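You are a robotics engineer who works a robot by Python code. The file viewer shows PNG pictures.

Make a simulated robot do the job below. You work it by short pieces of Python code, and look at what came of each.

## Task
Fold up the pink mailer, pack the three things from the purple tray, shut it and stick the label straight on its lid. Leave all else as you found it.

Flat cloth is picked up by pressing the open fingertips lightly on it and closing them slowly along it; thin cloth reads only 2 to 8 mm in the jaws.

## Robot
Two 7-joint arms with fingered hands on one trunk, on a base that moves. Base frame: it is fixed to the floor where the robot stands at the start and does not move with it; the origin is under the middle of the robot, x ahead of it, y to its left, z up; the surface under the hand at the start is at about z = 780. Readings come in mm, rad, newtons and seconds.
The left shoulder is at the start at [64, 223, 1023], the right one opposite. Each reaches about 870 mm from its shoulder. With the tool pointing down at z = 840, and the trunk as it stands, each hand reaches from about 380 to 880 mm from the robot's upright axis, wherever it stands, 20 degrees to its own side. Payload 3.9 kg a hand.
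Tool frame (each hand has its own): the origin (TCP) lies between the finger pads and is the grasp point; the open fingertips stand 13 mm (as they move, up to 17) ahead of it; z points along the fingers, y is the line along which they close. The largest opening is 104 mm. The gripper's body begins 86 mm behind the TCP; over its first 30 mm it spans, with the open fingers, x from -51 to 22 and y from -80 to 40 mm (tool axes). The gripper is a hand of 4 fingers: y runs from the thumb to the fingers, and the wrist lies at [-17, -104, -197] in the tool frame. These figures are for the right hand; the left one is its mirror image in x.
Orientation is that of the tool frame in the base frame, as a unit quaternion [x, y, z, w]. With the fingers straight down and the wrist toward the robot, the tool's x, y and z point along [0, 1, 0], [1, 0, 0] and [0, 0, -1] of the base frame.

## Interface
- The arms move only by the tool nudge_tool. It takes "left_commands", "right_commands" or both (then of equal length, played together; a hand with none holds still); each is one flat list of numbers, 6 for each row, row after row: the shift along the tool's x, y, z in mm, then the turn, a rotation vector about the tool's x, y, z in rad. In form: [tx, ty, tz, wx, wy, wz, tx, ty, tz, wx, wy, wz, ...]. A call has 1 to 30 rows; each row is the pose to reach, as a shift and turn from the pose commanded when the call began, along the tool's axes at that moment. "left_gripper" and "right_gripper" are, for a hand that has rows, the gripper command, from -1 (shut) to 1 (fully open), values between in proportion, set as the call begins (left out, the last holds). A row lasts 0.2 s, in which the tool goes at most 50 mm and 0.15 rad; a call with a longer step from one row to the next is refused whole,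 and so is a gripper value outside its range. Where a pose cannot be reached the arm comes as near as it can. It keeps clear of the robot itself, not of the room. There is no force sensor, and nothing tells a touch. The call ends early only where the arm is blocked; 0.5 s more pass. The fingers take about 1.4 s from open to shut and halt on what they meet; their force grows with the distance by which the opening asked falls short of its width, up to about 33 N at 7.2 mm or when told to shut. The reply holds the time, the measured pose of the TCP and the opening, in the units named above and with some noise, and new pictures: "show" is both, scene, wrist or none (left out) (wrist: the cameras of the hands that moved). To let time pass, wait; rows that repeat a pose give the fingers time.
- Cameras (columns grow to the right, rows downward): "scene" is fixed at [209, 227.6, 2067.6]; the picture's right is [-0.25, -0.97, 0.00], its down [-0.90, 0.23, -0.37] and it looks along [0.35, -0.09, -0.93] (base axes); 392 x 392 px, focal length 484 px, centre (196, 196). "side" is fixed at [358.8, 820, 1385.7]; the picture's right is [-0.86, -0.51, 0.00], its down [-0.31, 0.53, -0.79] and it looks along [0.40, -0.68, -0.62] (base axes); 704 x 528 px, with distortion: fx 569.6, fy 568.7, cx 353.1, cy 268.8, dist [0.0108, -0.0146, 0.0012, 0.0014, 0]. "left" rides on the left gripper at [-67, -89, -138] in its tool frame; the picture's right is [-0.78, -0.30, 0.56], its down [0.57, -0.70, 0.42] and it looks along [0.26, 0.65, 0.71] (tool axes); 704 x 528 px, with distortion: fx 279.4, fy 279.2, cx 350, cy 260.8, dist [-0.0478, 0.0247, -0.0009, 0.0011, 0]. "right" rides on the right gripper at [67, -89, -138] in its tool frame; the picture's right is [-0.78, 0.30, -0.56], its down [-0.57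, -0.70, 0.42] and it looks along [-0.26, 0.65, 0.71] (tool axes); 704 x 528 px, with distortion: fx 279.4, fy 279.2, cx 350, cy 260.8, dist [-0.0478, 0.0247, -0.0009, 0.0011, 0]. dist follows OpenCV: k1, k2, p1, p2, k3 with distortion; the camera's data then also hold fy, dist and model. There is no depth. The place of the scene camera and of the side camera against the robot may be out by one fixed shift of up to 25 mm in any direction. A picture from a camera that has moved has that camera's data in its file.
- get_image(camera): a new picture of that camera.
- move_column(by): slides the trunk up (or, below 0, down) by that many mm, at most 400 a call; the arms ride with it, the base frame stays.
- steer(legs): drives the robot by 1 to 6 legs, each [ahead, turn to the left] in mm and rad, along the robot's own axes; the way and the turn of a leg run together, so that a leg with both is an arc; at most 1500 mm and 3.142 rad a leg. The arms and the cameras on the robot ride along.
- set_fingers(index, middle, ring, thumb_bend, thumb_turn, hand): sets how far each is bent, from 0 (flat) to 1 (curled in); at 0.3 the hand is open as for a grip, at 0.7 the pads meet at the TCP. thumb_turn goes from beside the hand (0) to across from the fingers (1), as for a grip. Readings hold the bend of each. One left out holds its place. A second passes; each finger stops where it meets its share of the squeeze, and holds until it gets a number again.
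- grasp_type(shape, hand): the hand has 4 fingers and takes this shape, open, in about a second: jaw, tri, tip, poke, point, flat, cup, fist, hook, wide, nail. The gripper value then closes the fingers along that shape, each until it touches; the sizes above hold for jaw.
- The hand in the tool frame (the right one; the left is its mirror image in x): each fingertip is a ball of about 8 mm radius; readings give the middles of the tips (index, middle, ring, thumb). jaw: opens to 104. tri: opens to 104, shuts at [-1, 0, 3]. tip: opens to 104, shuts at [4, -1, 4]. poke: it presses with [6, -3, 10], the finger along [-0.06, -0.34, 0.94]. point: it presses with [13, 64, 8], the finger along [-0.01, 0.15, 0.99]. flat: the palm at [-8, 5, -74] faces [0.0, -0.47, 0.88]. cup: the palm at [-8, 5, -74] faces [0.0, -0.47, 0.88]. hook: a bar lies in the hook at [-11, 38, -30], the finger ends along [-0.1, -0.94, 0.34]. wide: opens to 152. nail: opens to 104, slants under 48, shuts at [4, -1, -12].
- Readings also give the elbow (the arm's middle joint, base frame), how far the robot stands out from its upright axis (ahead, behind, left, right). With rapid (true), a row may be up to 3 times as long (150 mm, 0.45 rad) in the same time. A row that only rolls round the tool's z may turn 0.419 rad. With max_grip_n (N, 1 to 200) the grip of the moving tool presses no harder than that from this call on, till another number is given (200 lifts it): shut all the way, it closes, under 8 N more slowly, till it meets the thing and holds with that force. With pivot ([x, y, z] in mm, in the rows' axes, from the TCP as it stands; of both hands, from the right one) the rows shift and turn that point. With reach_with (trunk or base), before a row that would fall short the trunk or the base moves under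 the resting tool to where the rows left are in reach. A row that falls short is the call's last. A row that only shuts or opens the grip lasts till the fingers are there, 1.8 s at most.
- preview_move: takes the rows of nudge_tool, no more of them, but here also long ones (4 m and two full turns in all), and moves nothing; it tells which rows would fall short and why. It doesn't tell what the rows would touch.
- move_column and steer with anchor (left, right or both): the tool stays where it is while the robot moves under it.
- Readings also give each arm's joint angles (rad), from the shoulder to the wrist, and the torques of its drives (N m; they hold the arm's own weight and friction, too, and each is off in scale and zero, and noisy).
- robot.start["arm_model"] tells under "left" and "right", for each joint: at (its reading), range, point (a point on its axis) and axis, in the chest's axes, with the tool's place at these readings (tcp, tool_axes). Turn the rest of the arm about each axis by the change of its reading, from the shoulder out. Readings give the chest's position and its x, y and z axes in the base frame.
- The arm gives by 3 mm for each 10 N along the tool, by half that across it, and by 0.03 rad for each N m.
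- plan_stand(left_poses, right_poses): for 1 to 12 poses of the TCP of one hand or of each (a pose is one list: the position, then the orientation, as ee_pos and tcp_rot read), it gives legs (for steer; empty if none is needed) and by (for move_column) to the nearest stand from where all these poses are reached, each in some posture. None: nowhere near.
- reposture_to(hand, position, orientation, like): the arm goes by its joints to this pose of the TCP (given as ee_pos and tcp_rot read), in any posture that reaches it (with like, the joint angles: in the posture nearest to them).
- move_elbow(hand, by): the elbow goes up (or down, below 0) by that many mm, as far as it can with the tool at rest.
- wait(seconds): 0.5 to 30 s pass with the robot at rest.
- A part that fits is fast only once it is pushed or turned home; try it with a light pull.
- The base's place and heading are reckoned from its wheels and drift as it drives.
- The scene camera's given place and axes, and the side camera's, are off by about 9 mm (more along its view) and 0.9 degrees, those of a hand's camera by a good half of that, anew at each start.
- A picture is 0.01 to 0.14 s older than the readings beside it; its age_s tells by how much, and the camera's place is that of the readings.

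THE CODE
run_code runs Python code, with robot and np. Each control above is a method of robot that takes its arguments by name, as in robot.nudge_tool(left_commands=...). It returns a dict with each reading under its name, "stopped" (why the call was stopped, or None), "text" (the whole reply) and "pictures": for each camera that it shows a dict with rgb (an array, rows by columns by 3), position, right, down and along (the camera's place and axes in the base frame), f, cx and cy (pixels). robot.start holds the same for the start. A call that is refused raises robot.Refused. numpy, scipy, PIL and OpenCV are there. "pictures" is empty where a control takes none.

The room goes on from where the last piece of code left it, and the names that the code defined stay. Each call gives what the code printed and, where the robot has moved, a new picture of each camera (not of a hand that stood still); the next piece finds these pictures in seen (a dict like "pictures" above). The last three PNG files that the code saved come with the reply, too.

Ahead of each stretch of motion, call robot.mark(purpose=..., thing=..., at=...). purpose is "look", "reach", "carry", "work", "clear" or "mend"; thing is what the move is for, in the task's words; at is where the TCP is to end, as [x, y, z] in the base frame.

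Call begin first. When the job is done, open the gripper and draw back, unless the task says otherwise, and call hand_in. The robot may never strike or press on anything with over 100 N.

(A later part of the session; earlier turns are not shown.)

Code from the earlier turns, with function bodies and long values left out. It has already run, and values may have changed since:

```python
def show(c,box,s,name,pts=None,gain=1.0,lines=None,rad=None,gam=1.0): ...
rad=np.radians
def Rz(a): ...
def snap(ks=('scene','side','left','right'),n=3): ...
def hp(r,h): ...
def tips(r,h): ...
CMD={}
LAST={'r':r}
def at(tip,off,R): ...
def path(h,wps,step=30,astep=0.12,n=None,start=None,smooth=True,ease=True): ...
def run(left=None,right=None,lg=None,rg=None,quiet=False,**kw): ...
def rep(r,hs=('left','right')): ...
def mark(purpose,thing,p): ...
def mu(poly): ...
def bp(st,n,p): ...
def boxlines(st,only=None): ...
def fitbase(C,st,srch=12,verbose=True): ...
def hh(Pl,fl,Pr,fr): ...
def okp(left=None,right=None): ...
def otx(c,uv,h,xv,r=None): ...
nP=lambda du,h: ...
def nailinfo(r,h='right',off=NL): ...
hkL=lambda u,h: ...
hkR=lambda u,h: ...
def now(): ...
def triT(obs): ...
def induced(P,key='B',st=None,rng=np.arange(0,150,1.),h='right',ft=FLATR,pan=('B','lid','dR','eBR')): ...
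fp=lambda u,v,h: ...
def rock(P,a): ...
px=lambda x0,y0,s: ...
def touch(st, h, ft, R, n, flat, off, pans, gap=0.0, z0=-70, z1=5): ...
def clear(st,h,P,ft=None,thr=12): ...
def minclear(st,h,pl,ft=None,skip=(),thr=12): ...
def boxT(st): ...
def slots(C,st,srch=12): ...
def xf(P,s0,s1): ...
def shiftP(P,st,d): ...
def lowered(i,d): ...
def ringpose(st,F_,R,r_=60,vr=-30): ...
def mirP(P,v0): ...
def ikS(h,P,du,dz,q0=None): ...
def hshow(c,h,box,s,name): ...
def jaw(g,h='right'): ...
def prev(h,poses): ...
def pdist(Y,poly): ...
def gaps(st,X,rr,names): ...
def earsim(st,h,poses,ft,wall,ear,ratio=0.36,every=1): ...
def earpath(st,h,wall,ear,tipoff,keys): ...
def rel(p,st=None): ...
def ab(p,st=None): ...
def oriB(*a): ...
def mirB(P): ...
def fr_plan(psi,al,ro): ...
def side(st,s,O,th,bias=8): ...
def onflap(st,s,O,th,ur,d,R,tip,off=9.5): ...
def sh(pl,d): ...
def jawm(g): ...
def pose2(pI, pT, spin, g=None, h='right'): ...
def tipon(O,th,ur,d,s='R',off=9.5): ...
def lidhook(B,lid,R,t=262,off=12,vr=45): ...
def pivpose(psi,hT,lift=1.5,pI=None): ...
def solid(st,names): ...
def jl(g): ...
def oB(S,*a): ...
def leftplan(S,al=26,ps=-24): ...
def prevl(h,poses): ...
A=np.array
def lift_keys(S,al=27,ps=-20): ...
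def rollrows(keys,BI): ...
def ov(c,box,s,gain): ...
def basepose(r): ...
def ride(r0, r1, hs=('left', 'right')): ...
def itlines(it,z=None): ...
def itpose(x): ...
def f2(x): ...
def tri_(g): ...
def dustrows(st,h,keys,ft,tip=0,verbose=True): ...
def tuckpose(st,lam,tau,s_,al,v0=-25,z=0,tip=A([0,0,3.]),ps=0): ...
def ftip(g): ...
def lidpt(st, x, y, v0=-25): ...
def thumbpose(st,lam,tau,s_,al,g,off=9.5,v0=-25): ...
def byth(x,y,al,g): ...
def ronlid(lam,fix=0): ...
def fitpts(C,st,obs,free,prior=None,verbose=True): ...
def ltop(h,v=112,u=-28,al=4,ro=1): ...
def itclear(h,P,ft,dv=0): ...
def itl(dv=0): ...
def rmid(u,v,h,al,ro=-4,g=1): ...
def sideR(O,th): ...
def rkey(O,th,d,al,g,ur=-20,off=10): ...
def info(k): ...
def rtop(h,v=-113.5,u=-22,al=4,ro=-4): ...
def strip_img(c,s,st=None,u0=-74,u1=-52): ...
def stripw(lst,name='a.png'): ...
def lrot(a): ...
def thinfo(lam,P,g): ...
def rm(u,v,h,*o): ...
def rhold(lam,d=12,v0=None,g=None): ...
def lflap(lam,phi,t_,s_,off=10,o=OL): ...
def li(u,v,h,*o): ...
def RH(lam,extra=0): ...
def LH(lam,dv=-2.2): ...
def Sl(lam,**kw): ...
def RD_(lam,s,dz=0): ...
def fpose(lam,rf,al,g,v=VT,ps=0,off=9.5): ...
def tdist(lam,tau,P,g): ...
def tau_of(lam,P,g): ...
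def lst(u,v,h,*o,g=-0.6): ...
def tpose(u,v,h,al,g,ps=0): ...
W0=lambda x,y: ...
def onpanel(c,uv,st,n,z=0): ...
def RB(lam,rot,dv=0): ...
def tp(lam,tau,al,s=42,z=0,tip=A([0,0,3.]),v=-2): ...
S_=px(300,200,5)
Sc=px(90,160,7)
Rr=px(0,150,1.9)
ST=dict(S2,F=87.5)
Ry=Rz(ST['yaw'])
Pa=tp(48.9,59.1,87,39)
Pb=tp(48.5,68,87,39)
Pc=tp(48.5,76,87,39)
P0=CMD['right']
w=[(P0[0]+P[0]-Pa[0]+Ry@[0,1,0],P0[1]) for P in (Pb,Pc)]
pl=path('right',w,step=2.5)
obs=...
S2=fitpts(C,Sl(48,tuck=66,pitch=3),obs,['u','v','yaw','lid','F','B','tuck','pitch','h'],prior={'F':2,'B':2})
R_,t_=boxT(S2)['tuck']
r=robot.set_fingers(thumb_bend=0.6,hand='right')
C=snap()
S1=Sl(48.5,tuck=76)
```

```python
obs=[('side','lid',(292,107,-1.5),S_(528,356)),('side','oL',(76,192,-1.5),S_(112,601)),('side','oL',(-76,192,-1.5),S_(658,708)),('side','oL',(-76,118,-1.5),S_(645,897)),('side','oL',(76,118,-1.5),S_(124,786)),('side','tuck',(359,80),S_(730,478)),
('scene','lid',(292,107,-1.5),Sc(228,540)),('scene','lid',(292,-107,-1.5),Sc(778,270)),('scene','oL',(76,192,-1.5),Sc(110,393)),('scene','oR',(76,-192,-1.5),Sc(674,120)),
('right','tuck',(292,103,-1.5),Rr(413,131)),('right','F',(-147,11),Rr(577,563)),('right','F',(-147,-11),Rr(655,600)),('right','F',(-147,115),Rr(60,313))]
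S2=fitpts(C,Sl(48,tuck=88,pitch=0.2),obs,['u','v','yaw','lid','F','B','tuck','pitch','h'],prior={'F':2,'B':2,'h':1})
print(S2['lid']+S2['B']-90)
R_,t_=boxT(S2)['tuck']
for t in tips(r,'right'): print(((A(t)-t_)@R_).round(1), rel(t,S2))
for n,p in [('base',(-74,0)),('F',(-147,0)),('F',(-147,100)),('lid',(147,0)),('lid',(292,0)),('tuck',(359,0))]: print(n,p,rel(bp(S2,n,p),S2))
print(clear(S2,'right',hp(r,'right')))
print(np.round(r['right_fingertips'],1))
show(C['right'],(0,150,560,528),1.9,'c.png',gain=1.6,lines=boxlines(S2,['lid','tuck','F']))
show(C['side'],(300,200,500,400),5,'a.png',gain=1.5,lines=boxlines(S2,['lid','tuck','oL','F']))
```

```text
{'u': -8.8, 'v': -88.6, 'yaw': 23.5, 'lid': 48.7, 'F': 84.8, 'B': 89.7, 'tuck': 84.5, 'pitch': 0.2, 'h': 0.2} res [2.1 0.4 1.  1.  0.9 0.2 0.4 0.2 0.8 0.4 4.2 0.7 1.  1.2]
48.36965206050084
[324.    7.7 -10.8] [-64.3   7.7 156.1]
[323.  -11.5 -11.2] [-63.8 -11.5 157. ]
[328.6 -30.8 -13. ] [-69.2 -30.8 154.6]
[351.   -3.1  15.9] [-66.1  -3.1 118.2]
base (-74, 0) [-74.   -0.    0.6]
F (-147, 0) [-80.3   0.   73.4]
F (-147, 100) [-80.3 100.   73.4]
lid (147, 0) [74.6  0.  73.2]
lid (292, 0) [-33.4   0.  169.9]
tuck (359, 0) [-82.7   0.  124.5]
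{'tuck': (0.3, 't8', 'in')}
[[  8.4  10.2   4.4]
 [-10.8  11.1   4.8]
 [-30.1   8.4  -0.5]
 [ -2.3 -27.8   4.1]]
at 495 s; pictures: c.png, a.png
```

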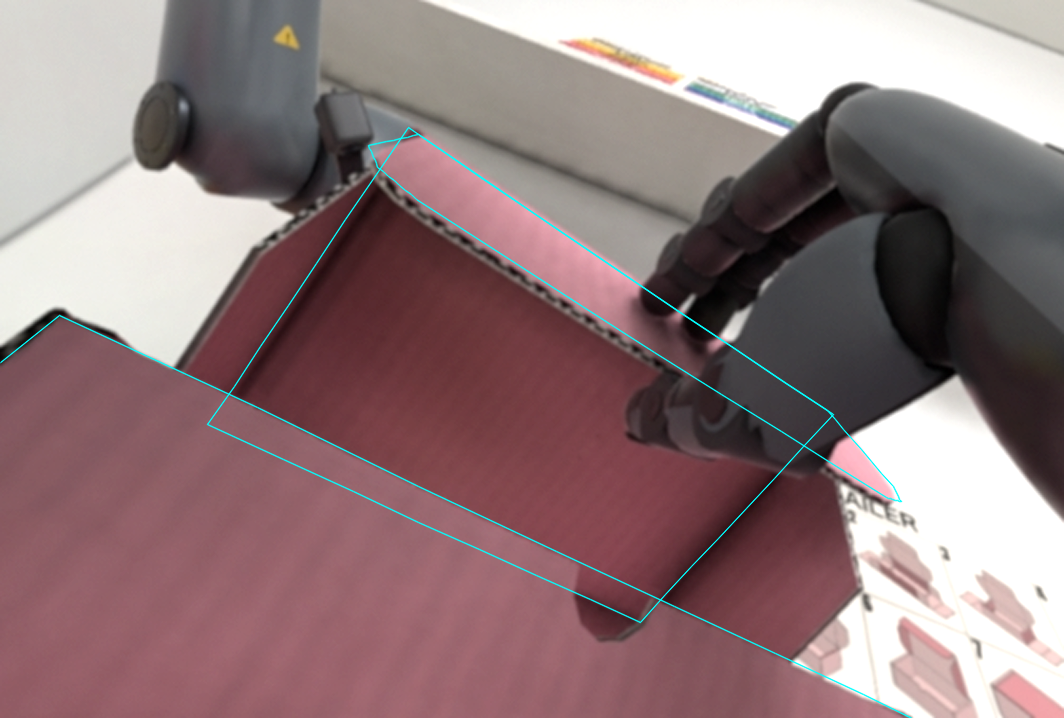

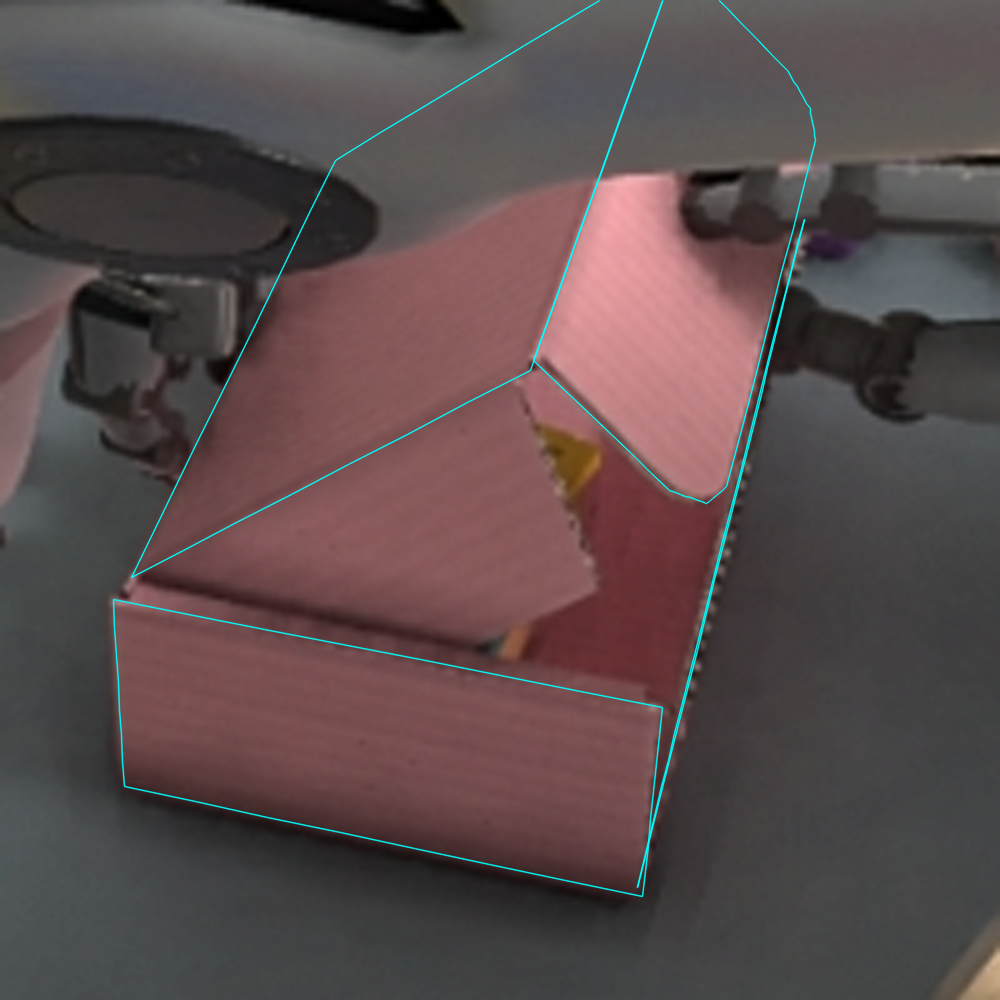

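```python
ST=dict(S2,pitch=0,h=0,F=86); Ry=Rz(ST['yaw'])
FT=A(r['right_fingertips']); FT[3]=[0,-60,1]
TIP=(FT[0]+FT[1])/2
Pm=hp(r,'right'); 
def fp(lam,tau,al,ds=0):
    s=31.5-9.5*rad((lam+tau-al)-(48.4+85.5-87.8))+ds
    return at(bp(Sl(lam,tuck=tau),'tuck',(292+s,-1.9,-10.8)),TIP,oriB(0,al,0))
print(rel(Pm[0]),rel(fp(48.4,85.5,87.8)[0]),rel(CMD['right'][0]))
for k in [(48.4,85.5,87.8),(48.5,87,80),(49,90,73),(51,95,66),(54,100,61),(58,105,57),(62,105,55),(66,104,54),(70,101,53),(74,97,52),(77,95,52)]:
    P=fp(*k); S=Sl(k[0],tuck=k[1])
    print(k,rel(P[0]),'tip',rel(bp(S,'tuck',(359,0)))[[0,2]],'th',rel(P[0]+P[1]@FT[3])[[0,2]],{n:v[:2] for n,v in clear(S,'right',P,FT,14).items()})
```

```text
[-69.1  -0.7 146.1] [-69.2  -0.7 144.7] [-63.9   2.4 144.9]
(48.4, 85.5, 87.8) [-69.2  -0.7 144.7] tip [-82.3 122.8] th [-70.5  84.7] {'F': (5.8, 't10'), 'tuck': (1.1, 'i11')}
(48.5, 87, 80) [-69.2  -0.7 145.6] tip [-81.1 121.3] th [-78.7  86.3] {'F': (5.5, 't10'), 'tuck': (1.2, 'i11')}
(49, 90, 73) [-69.2  -0.7 145.1] tip [-79.  117.6] th [-85.8  87.4] {'F': (7.6, 't10'), 'tuck': (1.3, 'i11')}
(51, 95, 66) [-70.2  -0.7 141. ] tip [-75.7 108.7] th [-93.7  85.8] {'F': (10.5, 't10'), 'tuck': (1.2, 'm11')}
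(54, 100, 61) [-72.2  -0.7 134.6] tip [-72.3  98. ] th [-100.4   81.6] {'F': (13.7, 't10'), 'tuck': (1.1, 'm11')}
(58, 105, 57) [-74.8  -0.7 125.9] tip [-68.1  85.8] th [-106.7   75.1] {'lid': (11.1, 'm10'), 'tuck': (1.0, 'm11')}
(62, 105, 55) [-78.6  -0.7 117.4] tip [-68.7  75.8] th [-112.2   67.6] {'lid': (9.6, 'm10'), 'tuck': (0.9, 'm11')}
(66, 104, 54) [-82.1  -0.7 108.3] tip [-69.7  66. ] th [-116.6   59.2] {'lid': (8.6, 'm10'), 'tuck': (0.9, 'm11')}
(70, 101, 53) [-85.6  -0.7  99.2] tip [-72.3  56.4] th [-121.    50.7] {'lid': (8.1, 'm9'), 'tuck': (0.9, 'm11')}
(74, 97, 52) [-88.8  -0.7  89.9] tip [-75.4  46.8] th [-125.   42.] {'lid': (7.9, 'm9'), 'tuck': (0.9, 'm11')}
(77, 95, 52) [-90.4  -0.7  82.5] tip [-76.2  39.3] th [-126.6   34.6] {'F': (7.1, 'i11'), 'lid': (7.7, 'm9'), 'tuck': (0.9, 'm11')}
at 495 s; pictures: none, as the robot has not moved
```

```python
r=robot.set_fingers(thumb_bend=0.32,hand='right'); LAST['r']=r; rep(r,['right'])
OF=CMD['right'][0]-fp(48.4,85.5,87.8)[0]
kf=[(48.5,86.5,80),(49,89,73),(51,93.5,66),(54,98,61)]
w=[(fp(*k)[0]+OF,fp(*k)[1]) for k in kf]
pl=path('right',w,step=4,astep=0.07)
print(len(pl))
if okp(right=pl):
    mark('work','pink mailer tuck flap',w[-1][0])
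    r=run(right=pl); rep(r,['left'])
print([rel(t) for t in tips(r,'right')])
C=snap(); S1=Sl(54,tuck=98)
show(C['side'],(300,200,500,400),5,'a.png',gain=1.5,lines=boxlines(S1,['lid','tuck','oL']))
show(C['scene'],(90,160,230,300),7,'b.png',gain=1.2,lines=None)
show(C['right'],(0,150,560,528),1.9,'c.png',gain=1.6)
```

```text
right tcp [ -71.4 -116.8  146.3] err [-3.1 -4.9  1.4] aerr [ 0.2 -0.5 -0. ] gap 36.3 q [-14.  13. -43.  87.  17.  58. -19.] elb [-514. -360.  220.]
    tips [[-70.3, -108.9, 154.7], [-61.2, -125.1, 156.8], [-59.6, -144.4, 154.7], [-67.1, -119.6, 105.6]] bend [0.69, 0.66, 0.7, 0.35, 1.0]
9
right tcp [ -74.2 -117.2  138.6] err [-2.5 -3.9  3.5] aerr [ 0.2 -0.6  0.2] gap 50.3 q [-28.  10. -37. 111.  16.  17. -23.] elb [-584. -342.  237.]
    tips [[-69.9, -108.9, 143.6], [-62.3, -123.7, 144.8], [-58.8, -143.4, 146.3], [-95.0, -134.2, 88.2]] bend [0.69, 0.69, 0.7, 0.37, 1.0]
left tcp [ 69.8 -40.9  63.1] err [2.5 5.9 2.3] aerr [-0.3  0.1  0.4] gap 21.4 q [  73.   39. -120.   66.   22.   29.   64.] elb [-190.  235.  448.]
    tips [[68.6, -61.1, 64.1], [87.0, -53.8, 61.7], [105.9, -47.1, 64.0], [62.3, -24.8, 56.6]] bend [0.62, 0.62, 0.62, 0.62, 1.0]
[array([-64.2,   5.8, 143.6]), array([-63.1, -10.8, 144.8]), array([-67.8, -30.2, 146.3]), array([-97.2,  -7.4,  88.2])]
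at 499 s; pictures: scene, right, side, a.png, b.png, c.png
```

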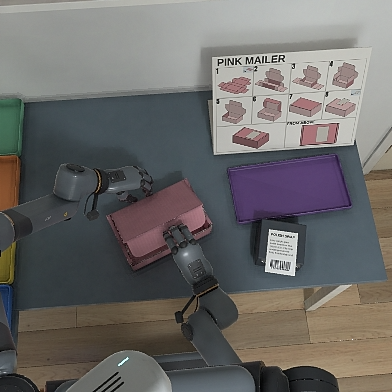

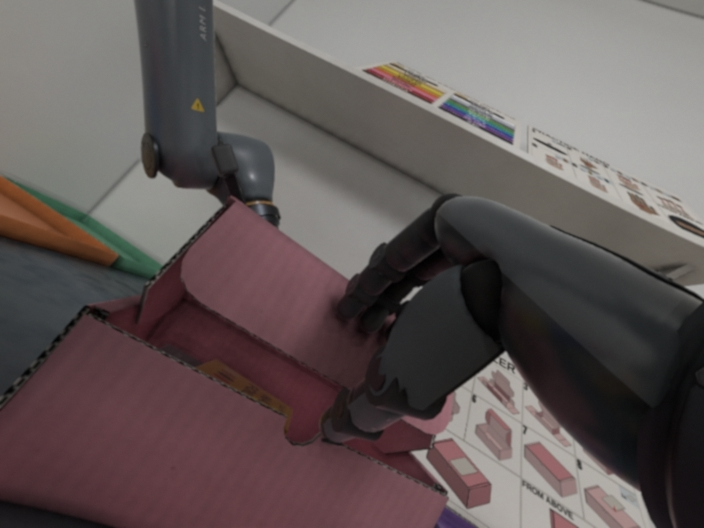

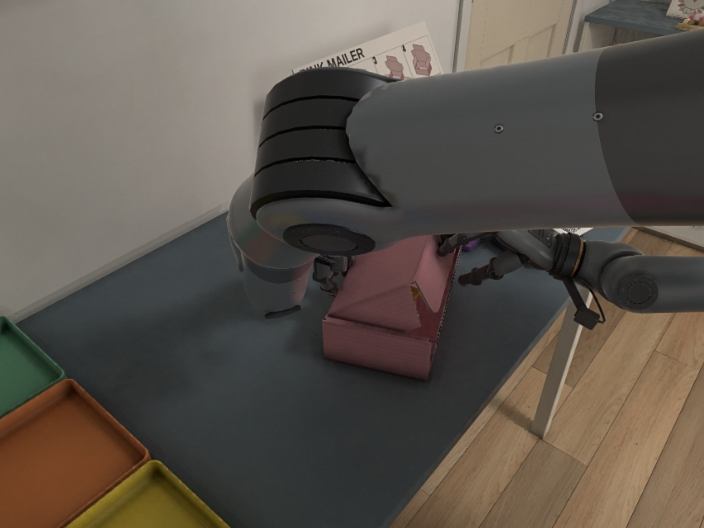

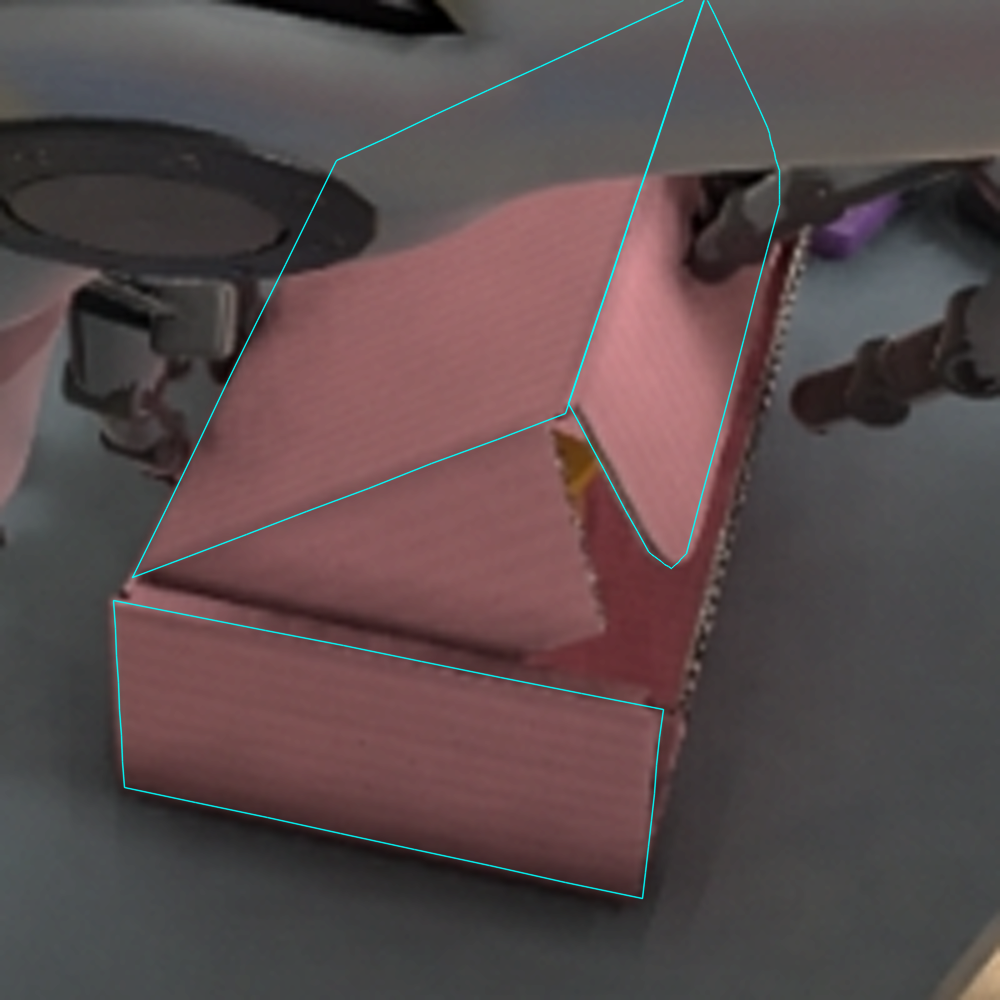

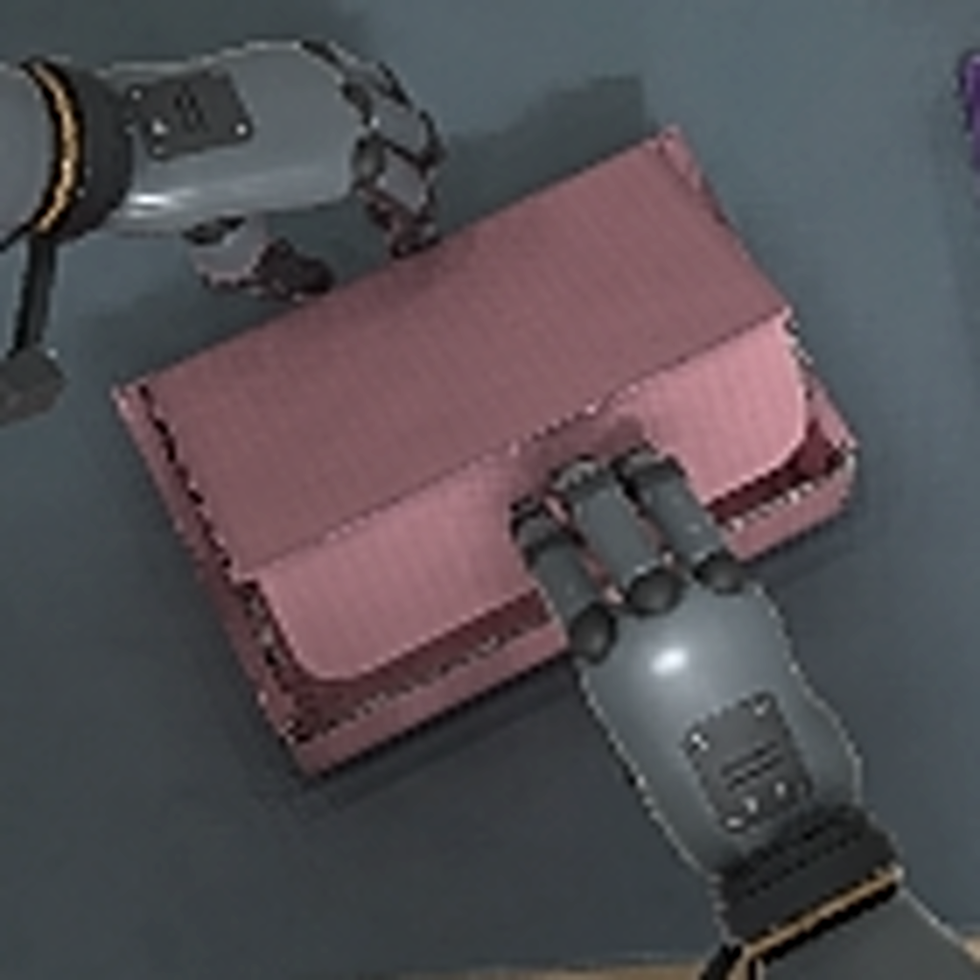

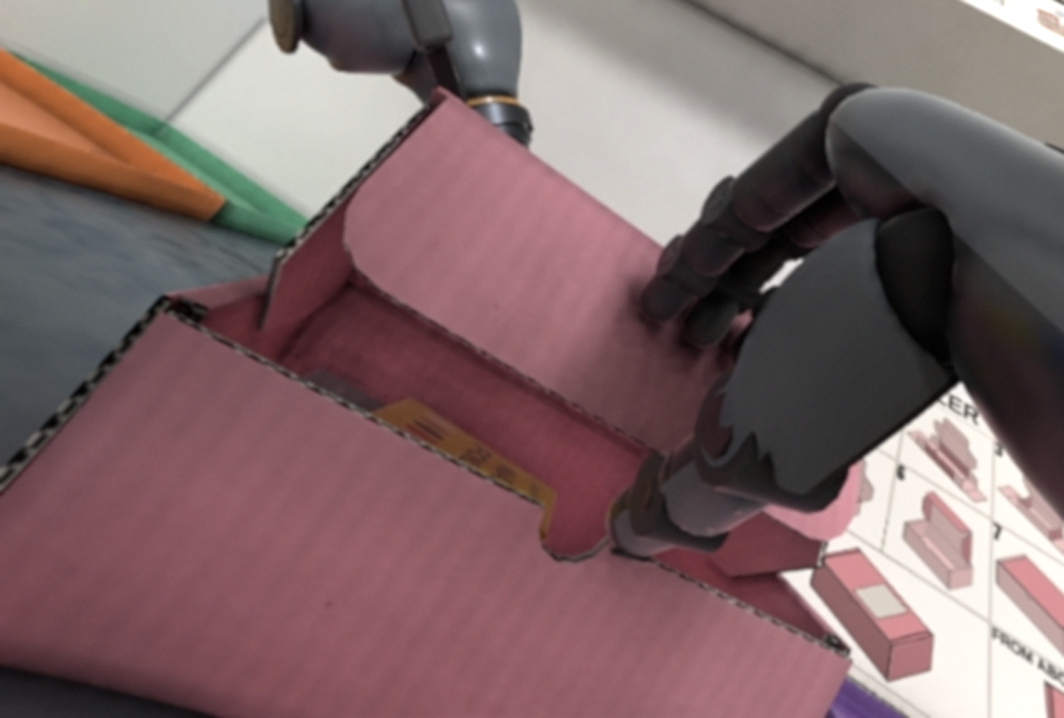

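```python
kf=[(57,102.5,58),(60.5,105.5,56)]
w=[(fp(*k)[0]+OF,fp(*k)[1]) for k in kf]
pl=path('right',w,step=4,astep=0.07)
print(len(pl))
if okp(right=pl):
    mark('work','pink mailer lid',w[-1][0])
    r=run(right=pl); rep(r,['left'])
print([rel(t) for t in tips(r,'right')])
C=snap(); S1=Sl(60.5,tuck=105)
show(C['side'],(300,200,500,400),5,'a.png',gain=1.5,lines=boxlines(S1,['lid','tuck','oL']))
show(C['scene'],(90,160,230,300),7,'b.png',gain=1.2,lines=None)
show(C['right'],(0,150,560,528),1.9,'c.png',gain=1.6,lines=boxlines(S1,['tuck','F']))
```

```text
5
right tcp [ -77.3 -118.6  121.8] err [-1.8 -3.5  1.2] aerr [ 0.4 -0.4  0.3] gap 49.3 q [-29.   8. -36. 112.  16.  12. -23.] elb [-593. -335.  238.]
    tips [[-74.6, -108.9, 124.8], [-65.0, -124.8, 127.2], [-61.3, -144.4, 129.0], [-103.5, -137.6, 73.2]] bend [0.7, 0.69, 0.7, 0.32, 1.0]
left tcp [ 69.8 -40.9  63.1] err [2.5 5.9 2.3] aerr [-0.2  0.1  0.5] gap 21.4 q [  73.   39. -120.   66.   22.   29.   64.] elb [-190.  235.  448.]
    tips [[68.6, -61.1, 64.1], [87.1, -53.7, 61.6], [105.9, -47.1, 64.0], [62.3, -24.8, 56.7]] bend [0.62, 0.62, 0.62, 0.62, 1.0]
[array([-68.5,   7.6, 124.8]), array([-66. , -10.8, 127.2]), array([-70.5, -30.2, 129. ]), array([-106.4,   -7.1,   73.2])]
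at 500 s; pictures: scene, right, side, a.png, b.png, c.png
```

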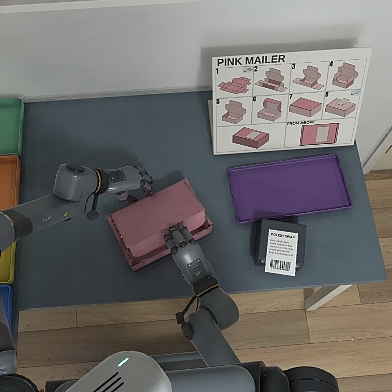

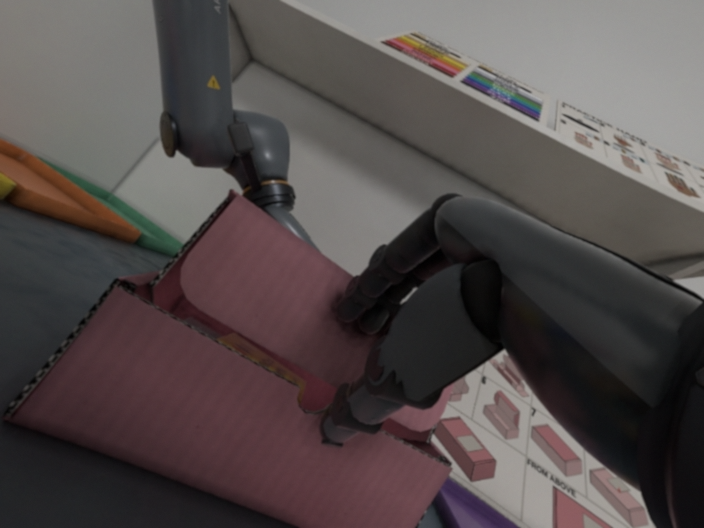

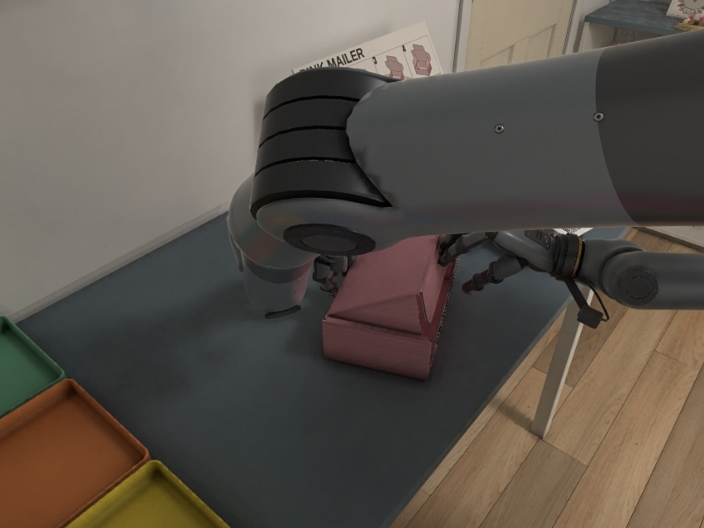

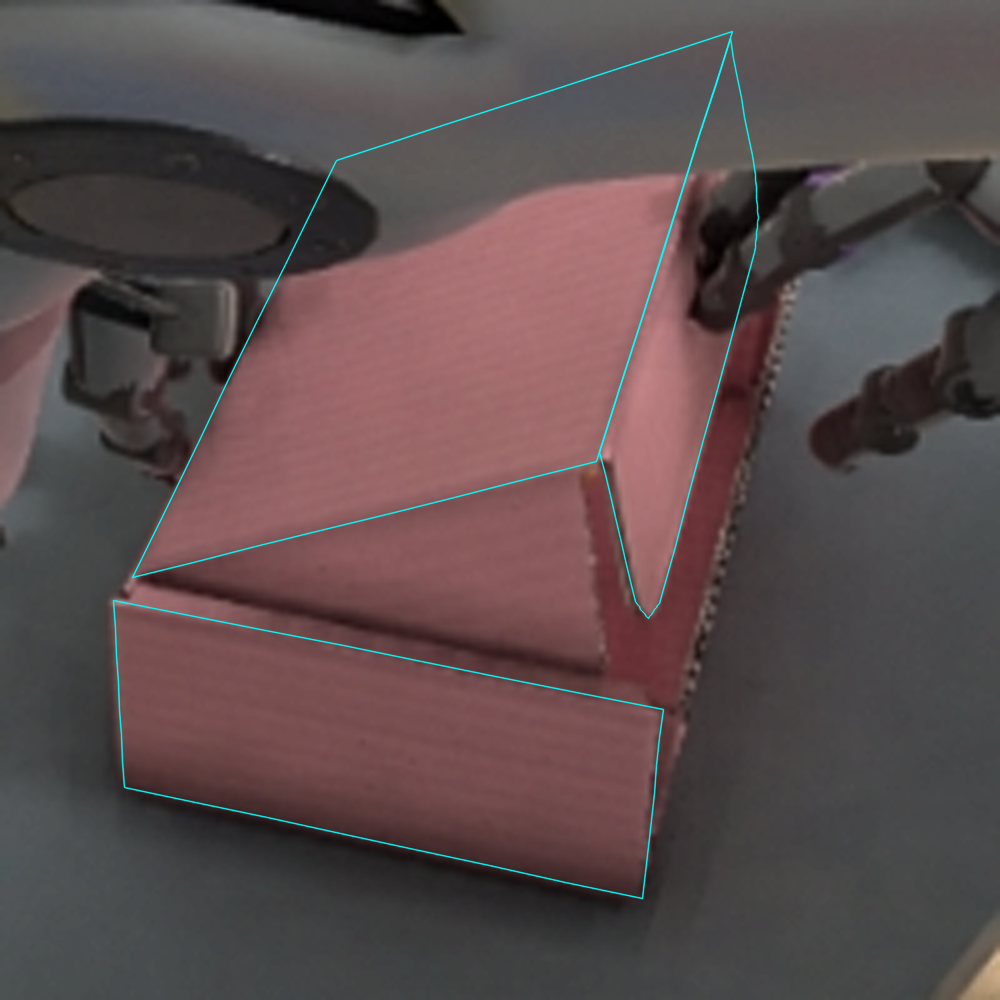

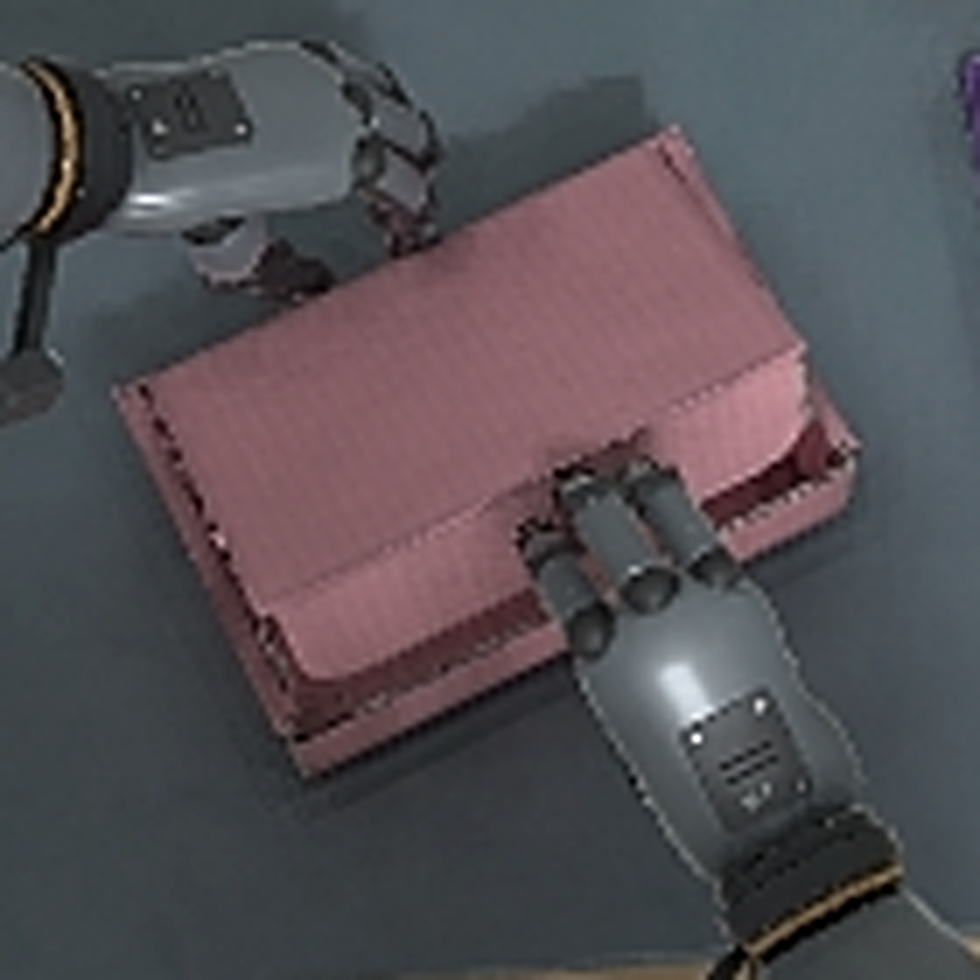

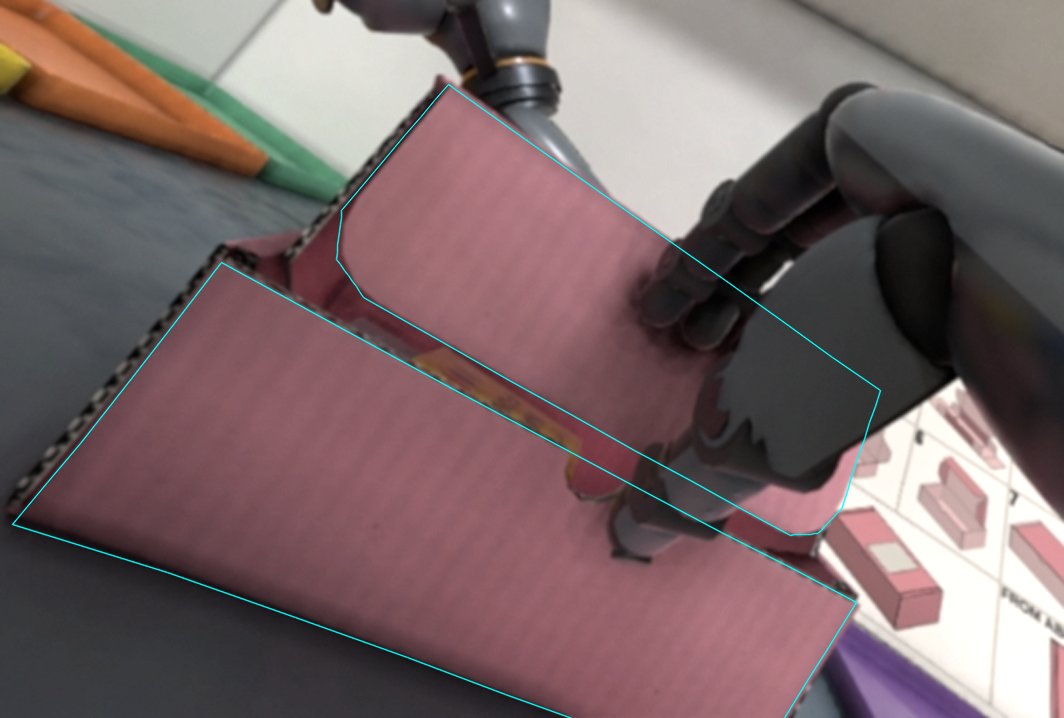

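```python
kf=[(63,105,55),(66.5,103,54),(70,100,53),(74,95,52),(77.3,92,51)]
w=[(fp(*k)[0]+OF+Ry@[-0.4*i,0,0],fp(*k)[1]) for i,k in enumerate(kf)]
pl=path('right',w,step=6,astep=0.07)
print(len(pl),[rel(P[0]) for P in w])
if okp(right=pl):
    mark('work','pink mailer lid',w[-1][0])
    r=run(right=pl); rep(r,['left'])
print([rel(t) for t in tips(r,'right')])
C=snap(); S1=Sl(77.3,tuck=94)
show(C['side'],(300,200,500,400),5,'a.png',gain=1.5,lines=boxlines(S1,['lid','oL']))
show(C['scene'],(90,160,230,300),7,'b.png',gain=1.2,lines=None)
show(C['right'],(0,150,560,528),1.9,'c.png',gain=1.6,lines=boxlines(S1,['tuck','F']))
```

```text
9 [array([-74.2,   2.4, 115.2]), array([-77.9,   2.4, 107.4]), array([-81.5,   2.4,  99.4]), array([-85.4,   2.4,  90.2]), array([-87.8,   2.4,  82.5])]
right tcp [ -91.  -124.5   83.2] err [-0.8 -3.   0.7] aerr [-0.1 -0.4  0.4] gap 49.8 q [-30.   8. -35. 109.  16.  10. -24.] elb [-596. -334.  242.]
    tips [[-88.1, -114.8, 85.5], [-78.2, -130.5, 87.9], [-74.4, -150.0, 90.2], [-120.9, -145.7, 37.7]] bend [0.7, 0.69, 0.7, 0.35, 1.0]
left tcp [ 68.4 -41.9  63.1] err [1.1 5.  2.3] aerr [-0.3  0.2  0.1] gap 21.7 q [  73.   39. -120.   66.   22.   29.   64.] elb [-190.  235.  448.]
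    tips [[67.9, -63.0, 63.6], [85.5, -54.8, 61.6], [104.4, -48.2, 64.0], [60.9, -25.8, 56.6]] bend [0.62, 0.62, 0.62, 0.62, 1.0]
[array([-83.2,   7.6,  85.5]), array([-80.4, -10.7,  87.9]), array([-84.7, -30.1,  90.2]), array([-125.6,   -7.6,   37.7])]
at 502 s; pictures: scene, right, side, a.png, b.png, c.png
```

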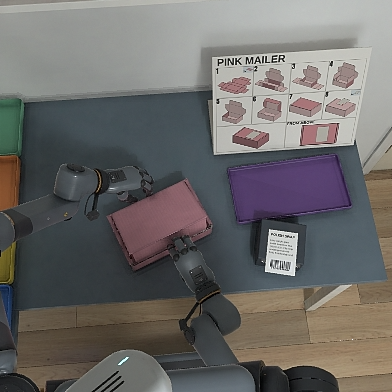

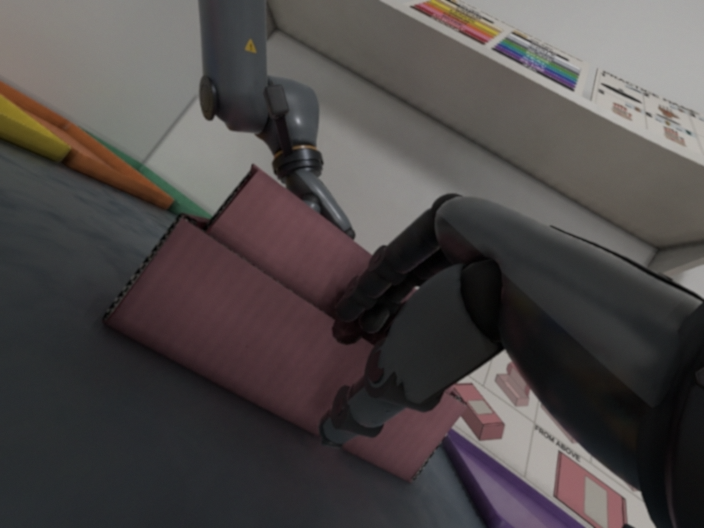

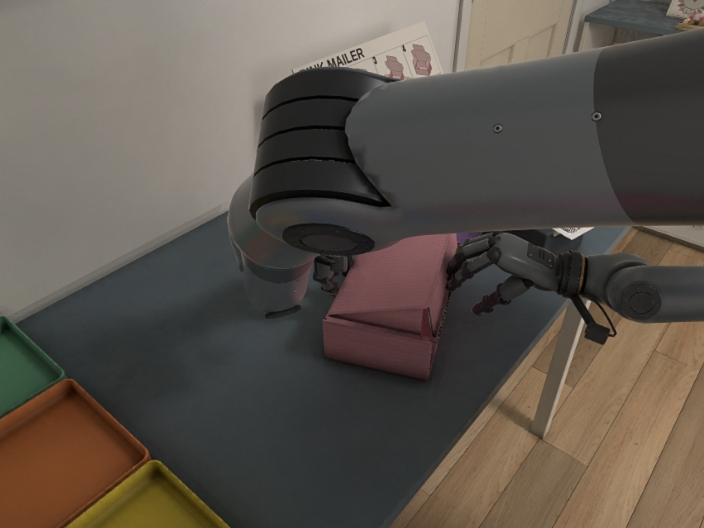

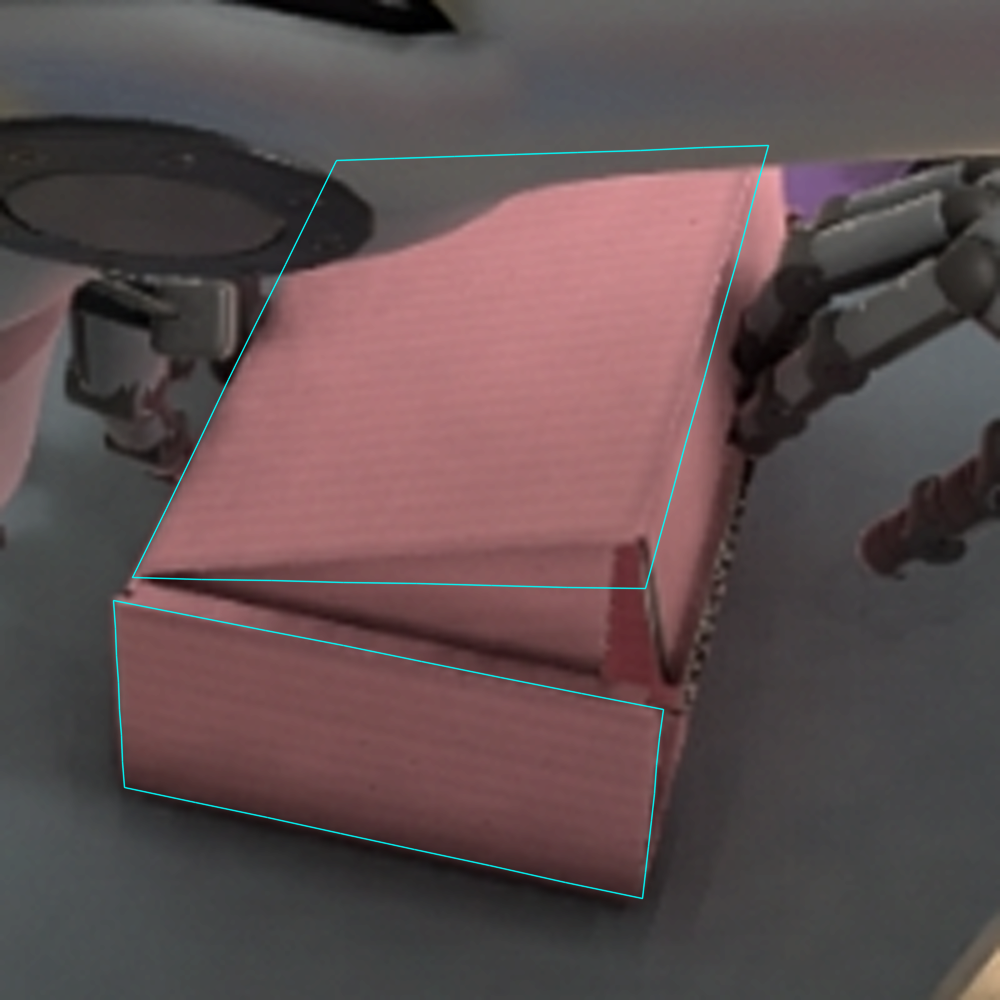

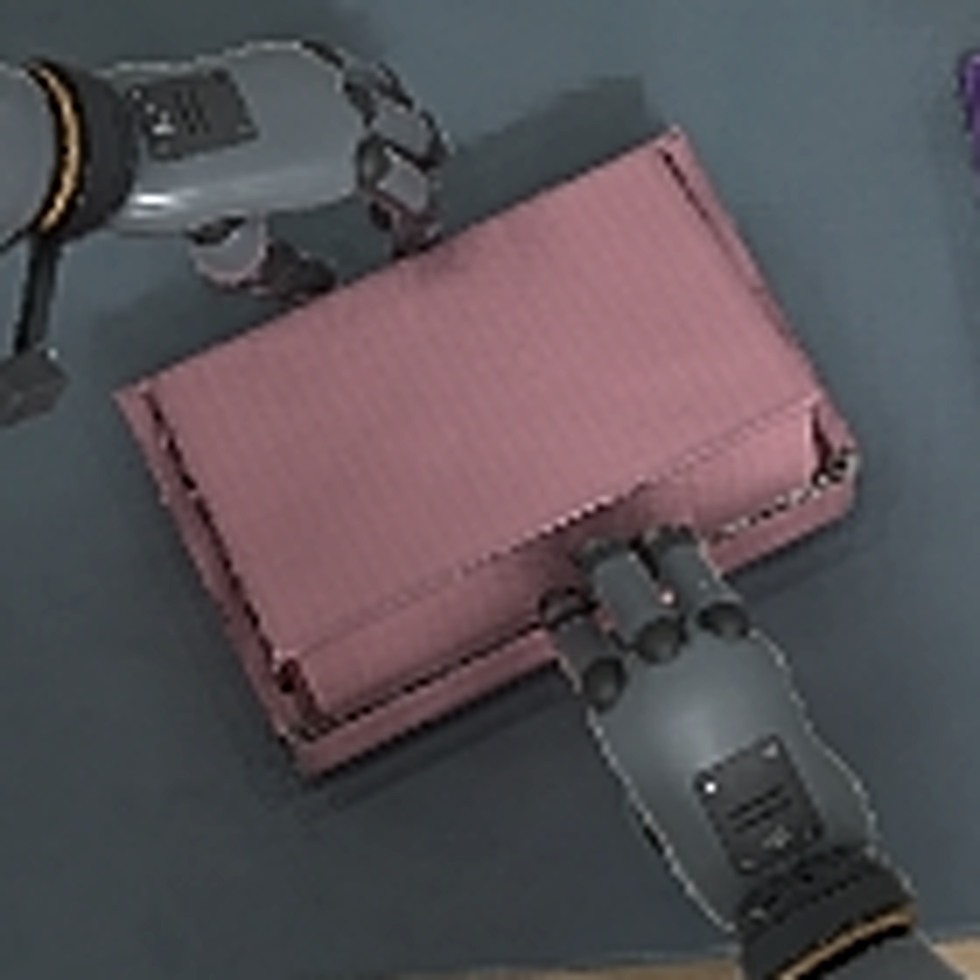

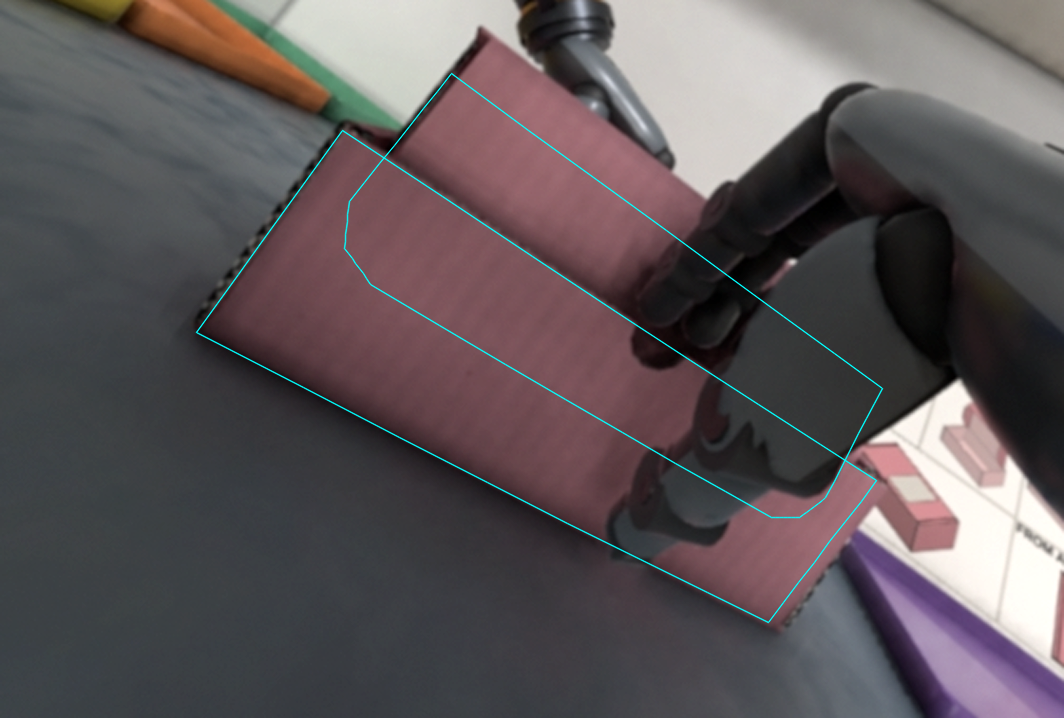

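```python
FT=A(r['right_fingertips']); TIP=(FT[0]+FT[1])/2
BR=A([1,3.2,-0.8])
def ft(u,h,al,v=-2): 
    P=at(ab((u,v,h)),TIP,oriB(0,al,0)); return (P[0]+BR,P[1])
w1=[ft(-88,95,50),ft(-86,128,45),ft(-72,145,41),ft(-58,138,40)]
w2=[ft(-59,126,40),ft(-62.5,105,40),ft(-64,88,40),ft(-64,81,40)]
pl=path('right',w1+w2,step=13,astep=0.1)
for P in pl: print(rel(P[0]-BR+P[1]@TIP)[[0,2]],{n:v[:2] for n,v in clear(Sl(71,tuck=96),'right',(P[0]-BR,P[1]),FT,8).items()})
print(clear(Sl(90,tuck=88),'right',(pl[-1][0]-BR,pl[-1][1]),FT,20))
print(okp(right=pl))
```

```text
[-87.6  93.1] {'tuck': (7.7, 'm11')}
[-87.9 101. ] {}
[-87.5 111. ] {}
[-86.6 122.2] {}
[-84.1 133.6] {}
[-74.7 144.4] {}
[-61.2 141.5] {}
[-58.5 131. ] {'lid': (0.8, 'i11'), 'tuck': (2.3, 'i11')}
[-60.2 118.4] {'lid': (-8.0, 'm11'), 'tuck': (-7.9, 'i11')}
[-62.2 107.6] {'lid': (-7.8, 'm10'), 'tuck': (-8.3, 'i10')}
[-63.3  97.9] {'lid': (-7.1, 'm9'), 'tuck': (-8.3, 'i10')}
[-64.   89.1] {'lid': (-7.4, 'm8'), 'tuck': (-8.7, 'm8')}
[-64.  81.] {'F': (6.1, 'i11'), 'lid': (-8.5, 'm7'), 'tuck': (-8.9, 'm7')}
{'F': (6.1, 'i11', 'in'), 'lid': (-2.4, 'i11', 'out'), 'tuck': (0.0, 'i11', 'in')}
True
at 502 s; pictures: scene, side
```

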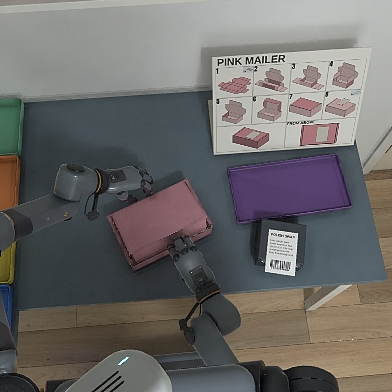

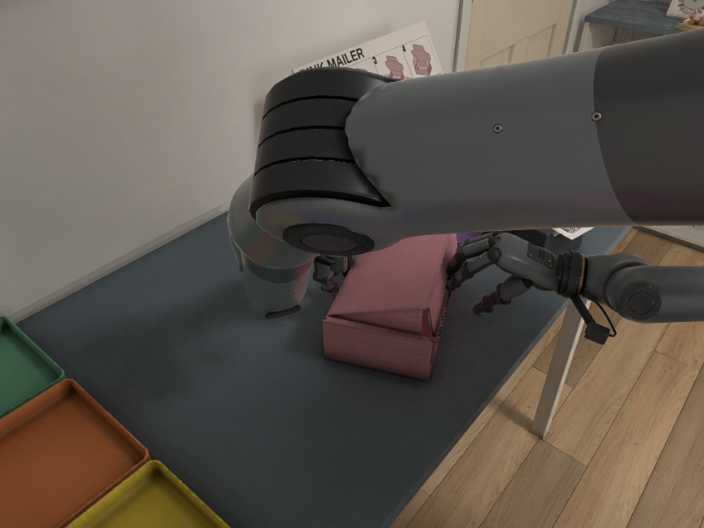

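```python
w1=[ft(-88,95,50),ft(-86,128,45),ft(-70,146,41),ft(-51,138,40)]
w2=[ft(-52,126.6,40),ft(-58.7,106,40),ft(-61.8,90,40),ft(-62.4,81,40)]
pl=path('right',w1+w2,step=12,astep=0.1)
mark('work','pink mailer lid',w2[-1][0])
r=run(right=pl,max_grip_n=200); rep(r,['left'])
print([rel(t) for t in tips(r,'right')])
C=snap(); S1=Sl(90,tuck=88)
show(C['side'],(300,200,500,400),5,'a.png',gain=1.5,lines=boxlines(S1,['lid','oL']))
show(C['scene'],(90,160,230,300),7,'b.png',gain=1.2,lines=None)
show(C['left'],(200,100,704,528),1.9,'c.png',gain=1.6)
```

```text
right tcp [ -71.8 -117.9   78.3] err [ 0.7 -3.7 -0. ] aerr [ 0.1 -0.2  0.6] gap 51.8 q [-30.   0. -32. 110.  -0.  -7. -13.] elb [-586. -295.  237.]
    tips [[-66.5, -107.7, 79.6], [-57.2, -123.0, 81.2], [-54.0, -142.9, 84.1], [-109.2, -142.2, 40.6]] bend [0.68, 0.66, 0.7, 0.35, 1.0]
left tcp [ 66.8 -42.3  62.4] err [-0.5  4.5  1.6] aerr [-0.2  0.2  0. ] gap 20.4 q [  73.   39. -120.   66.   22.   29.   64.] elb [-186.  232.  449.]
    tips [[64.6, -62.1, 63.8], [83.9, -55.3, 60.9], [102.8, -48.8, 63.2], [59.4, -26.2, 55.9]] bend [0.62, 0.62, 0.62, 0.62, 1.0]
[array([-60.6,   5.5,  79.6]), array([-58.1, -12.3,  81.2]), array([-63.1, -31.7,  84.1]), array([-113.5,   -9.1,   40.6])]
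at 506 s; pictures: scene, right, side, a.png, b.png, c.png
```

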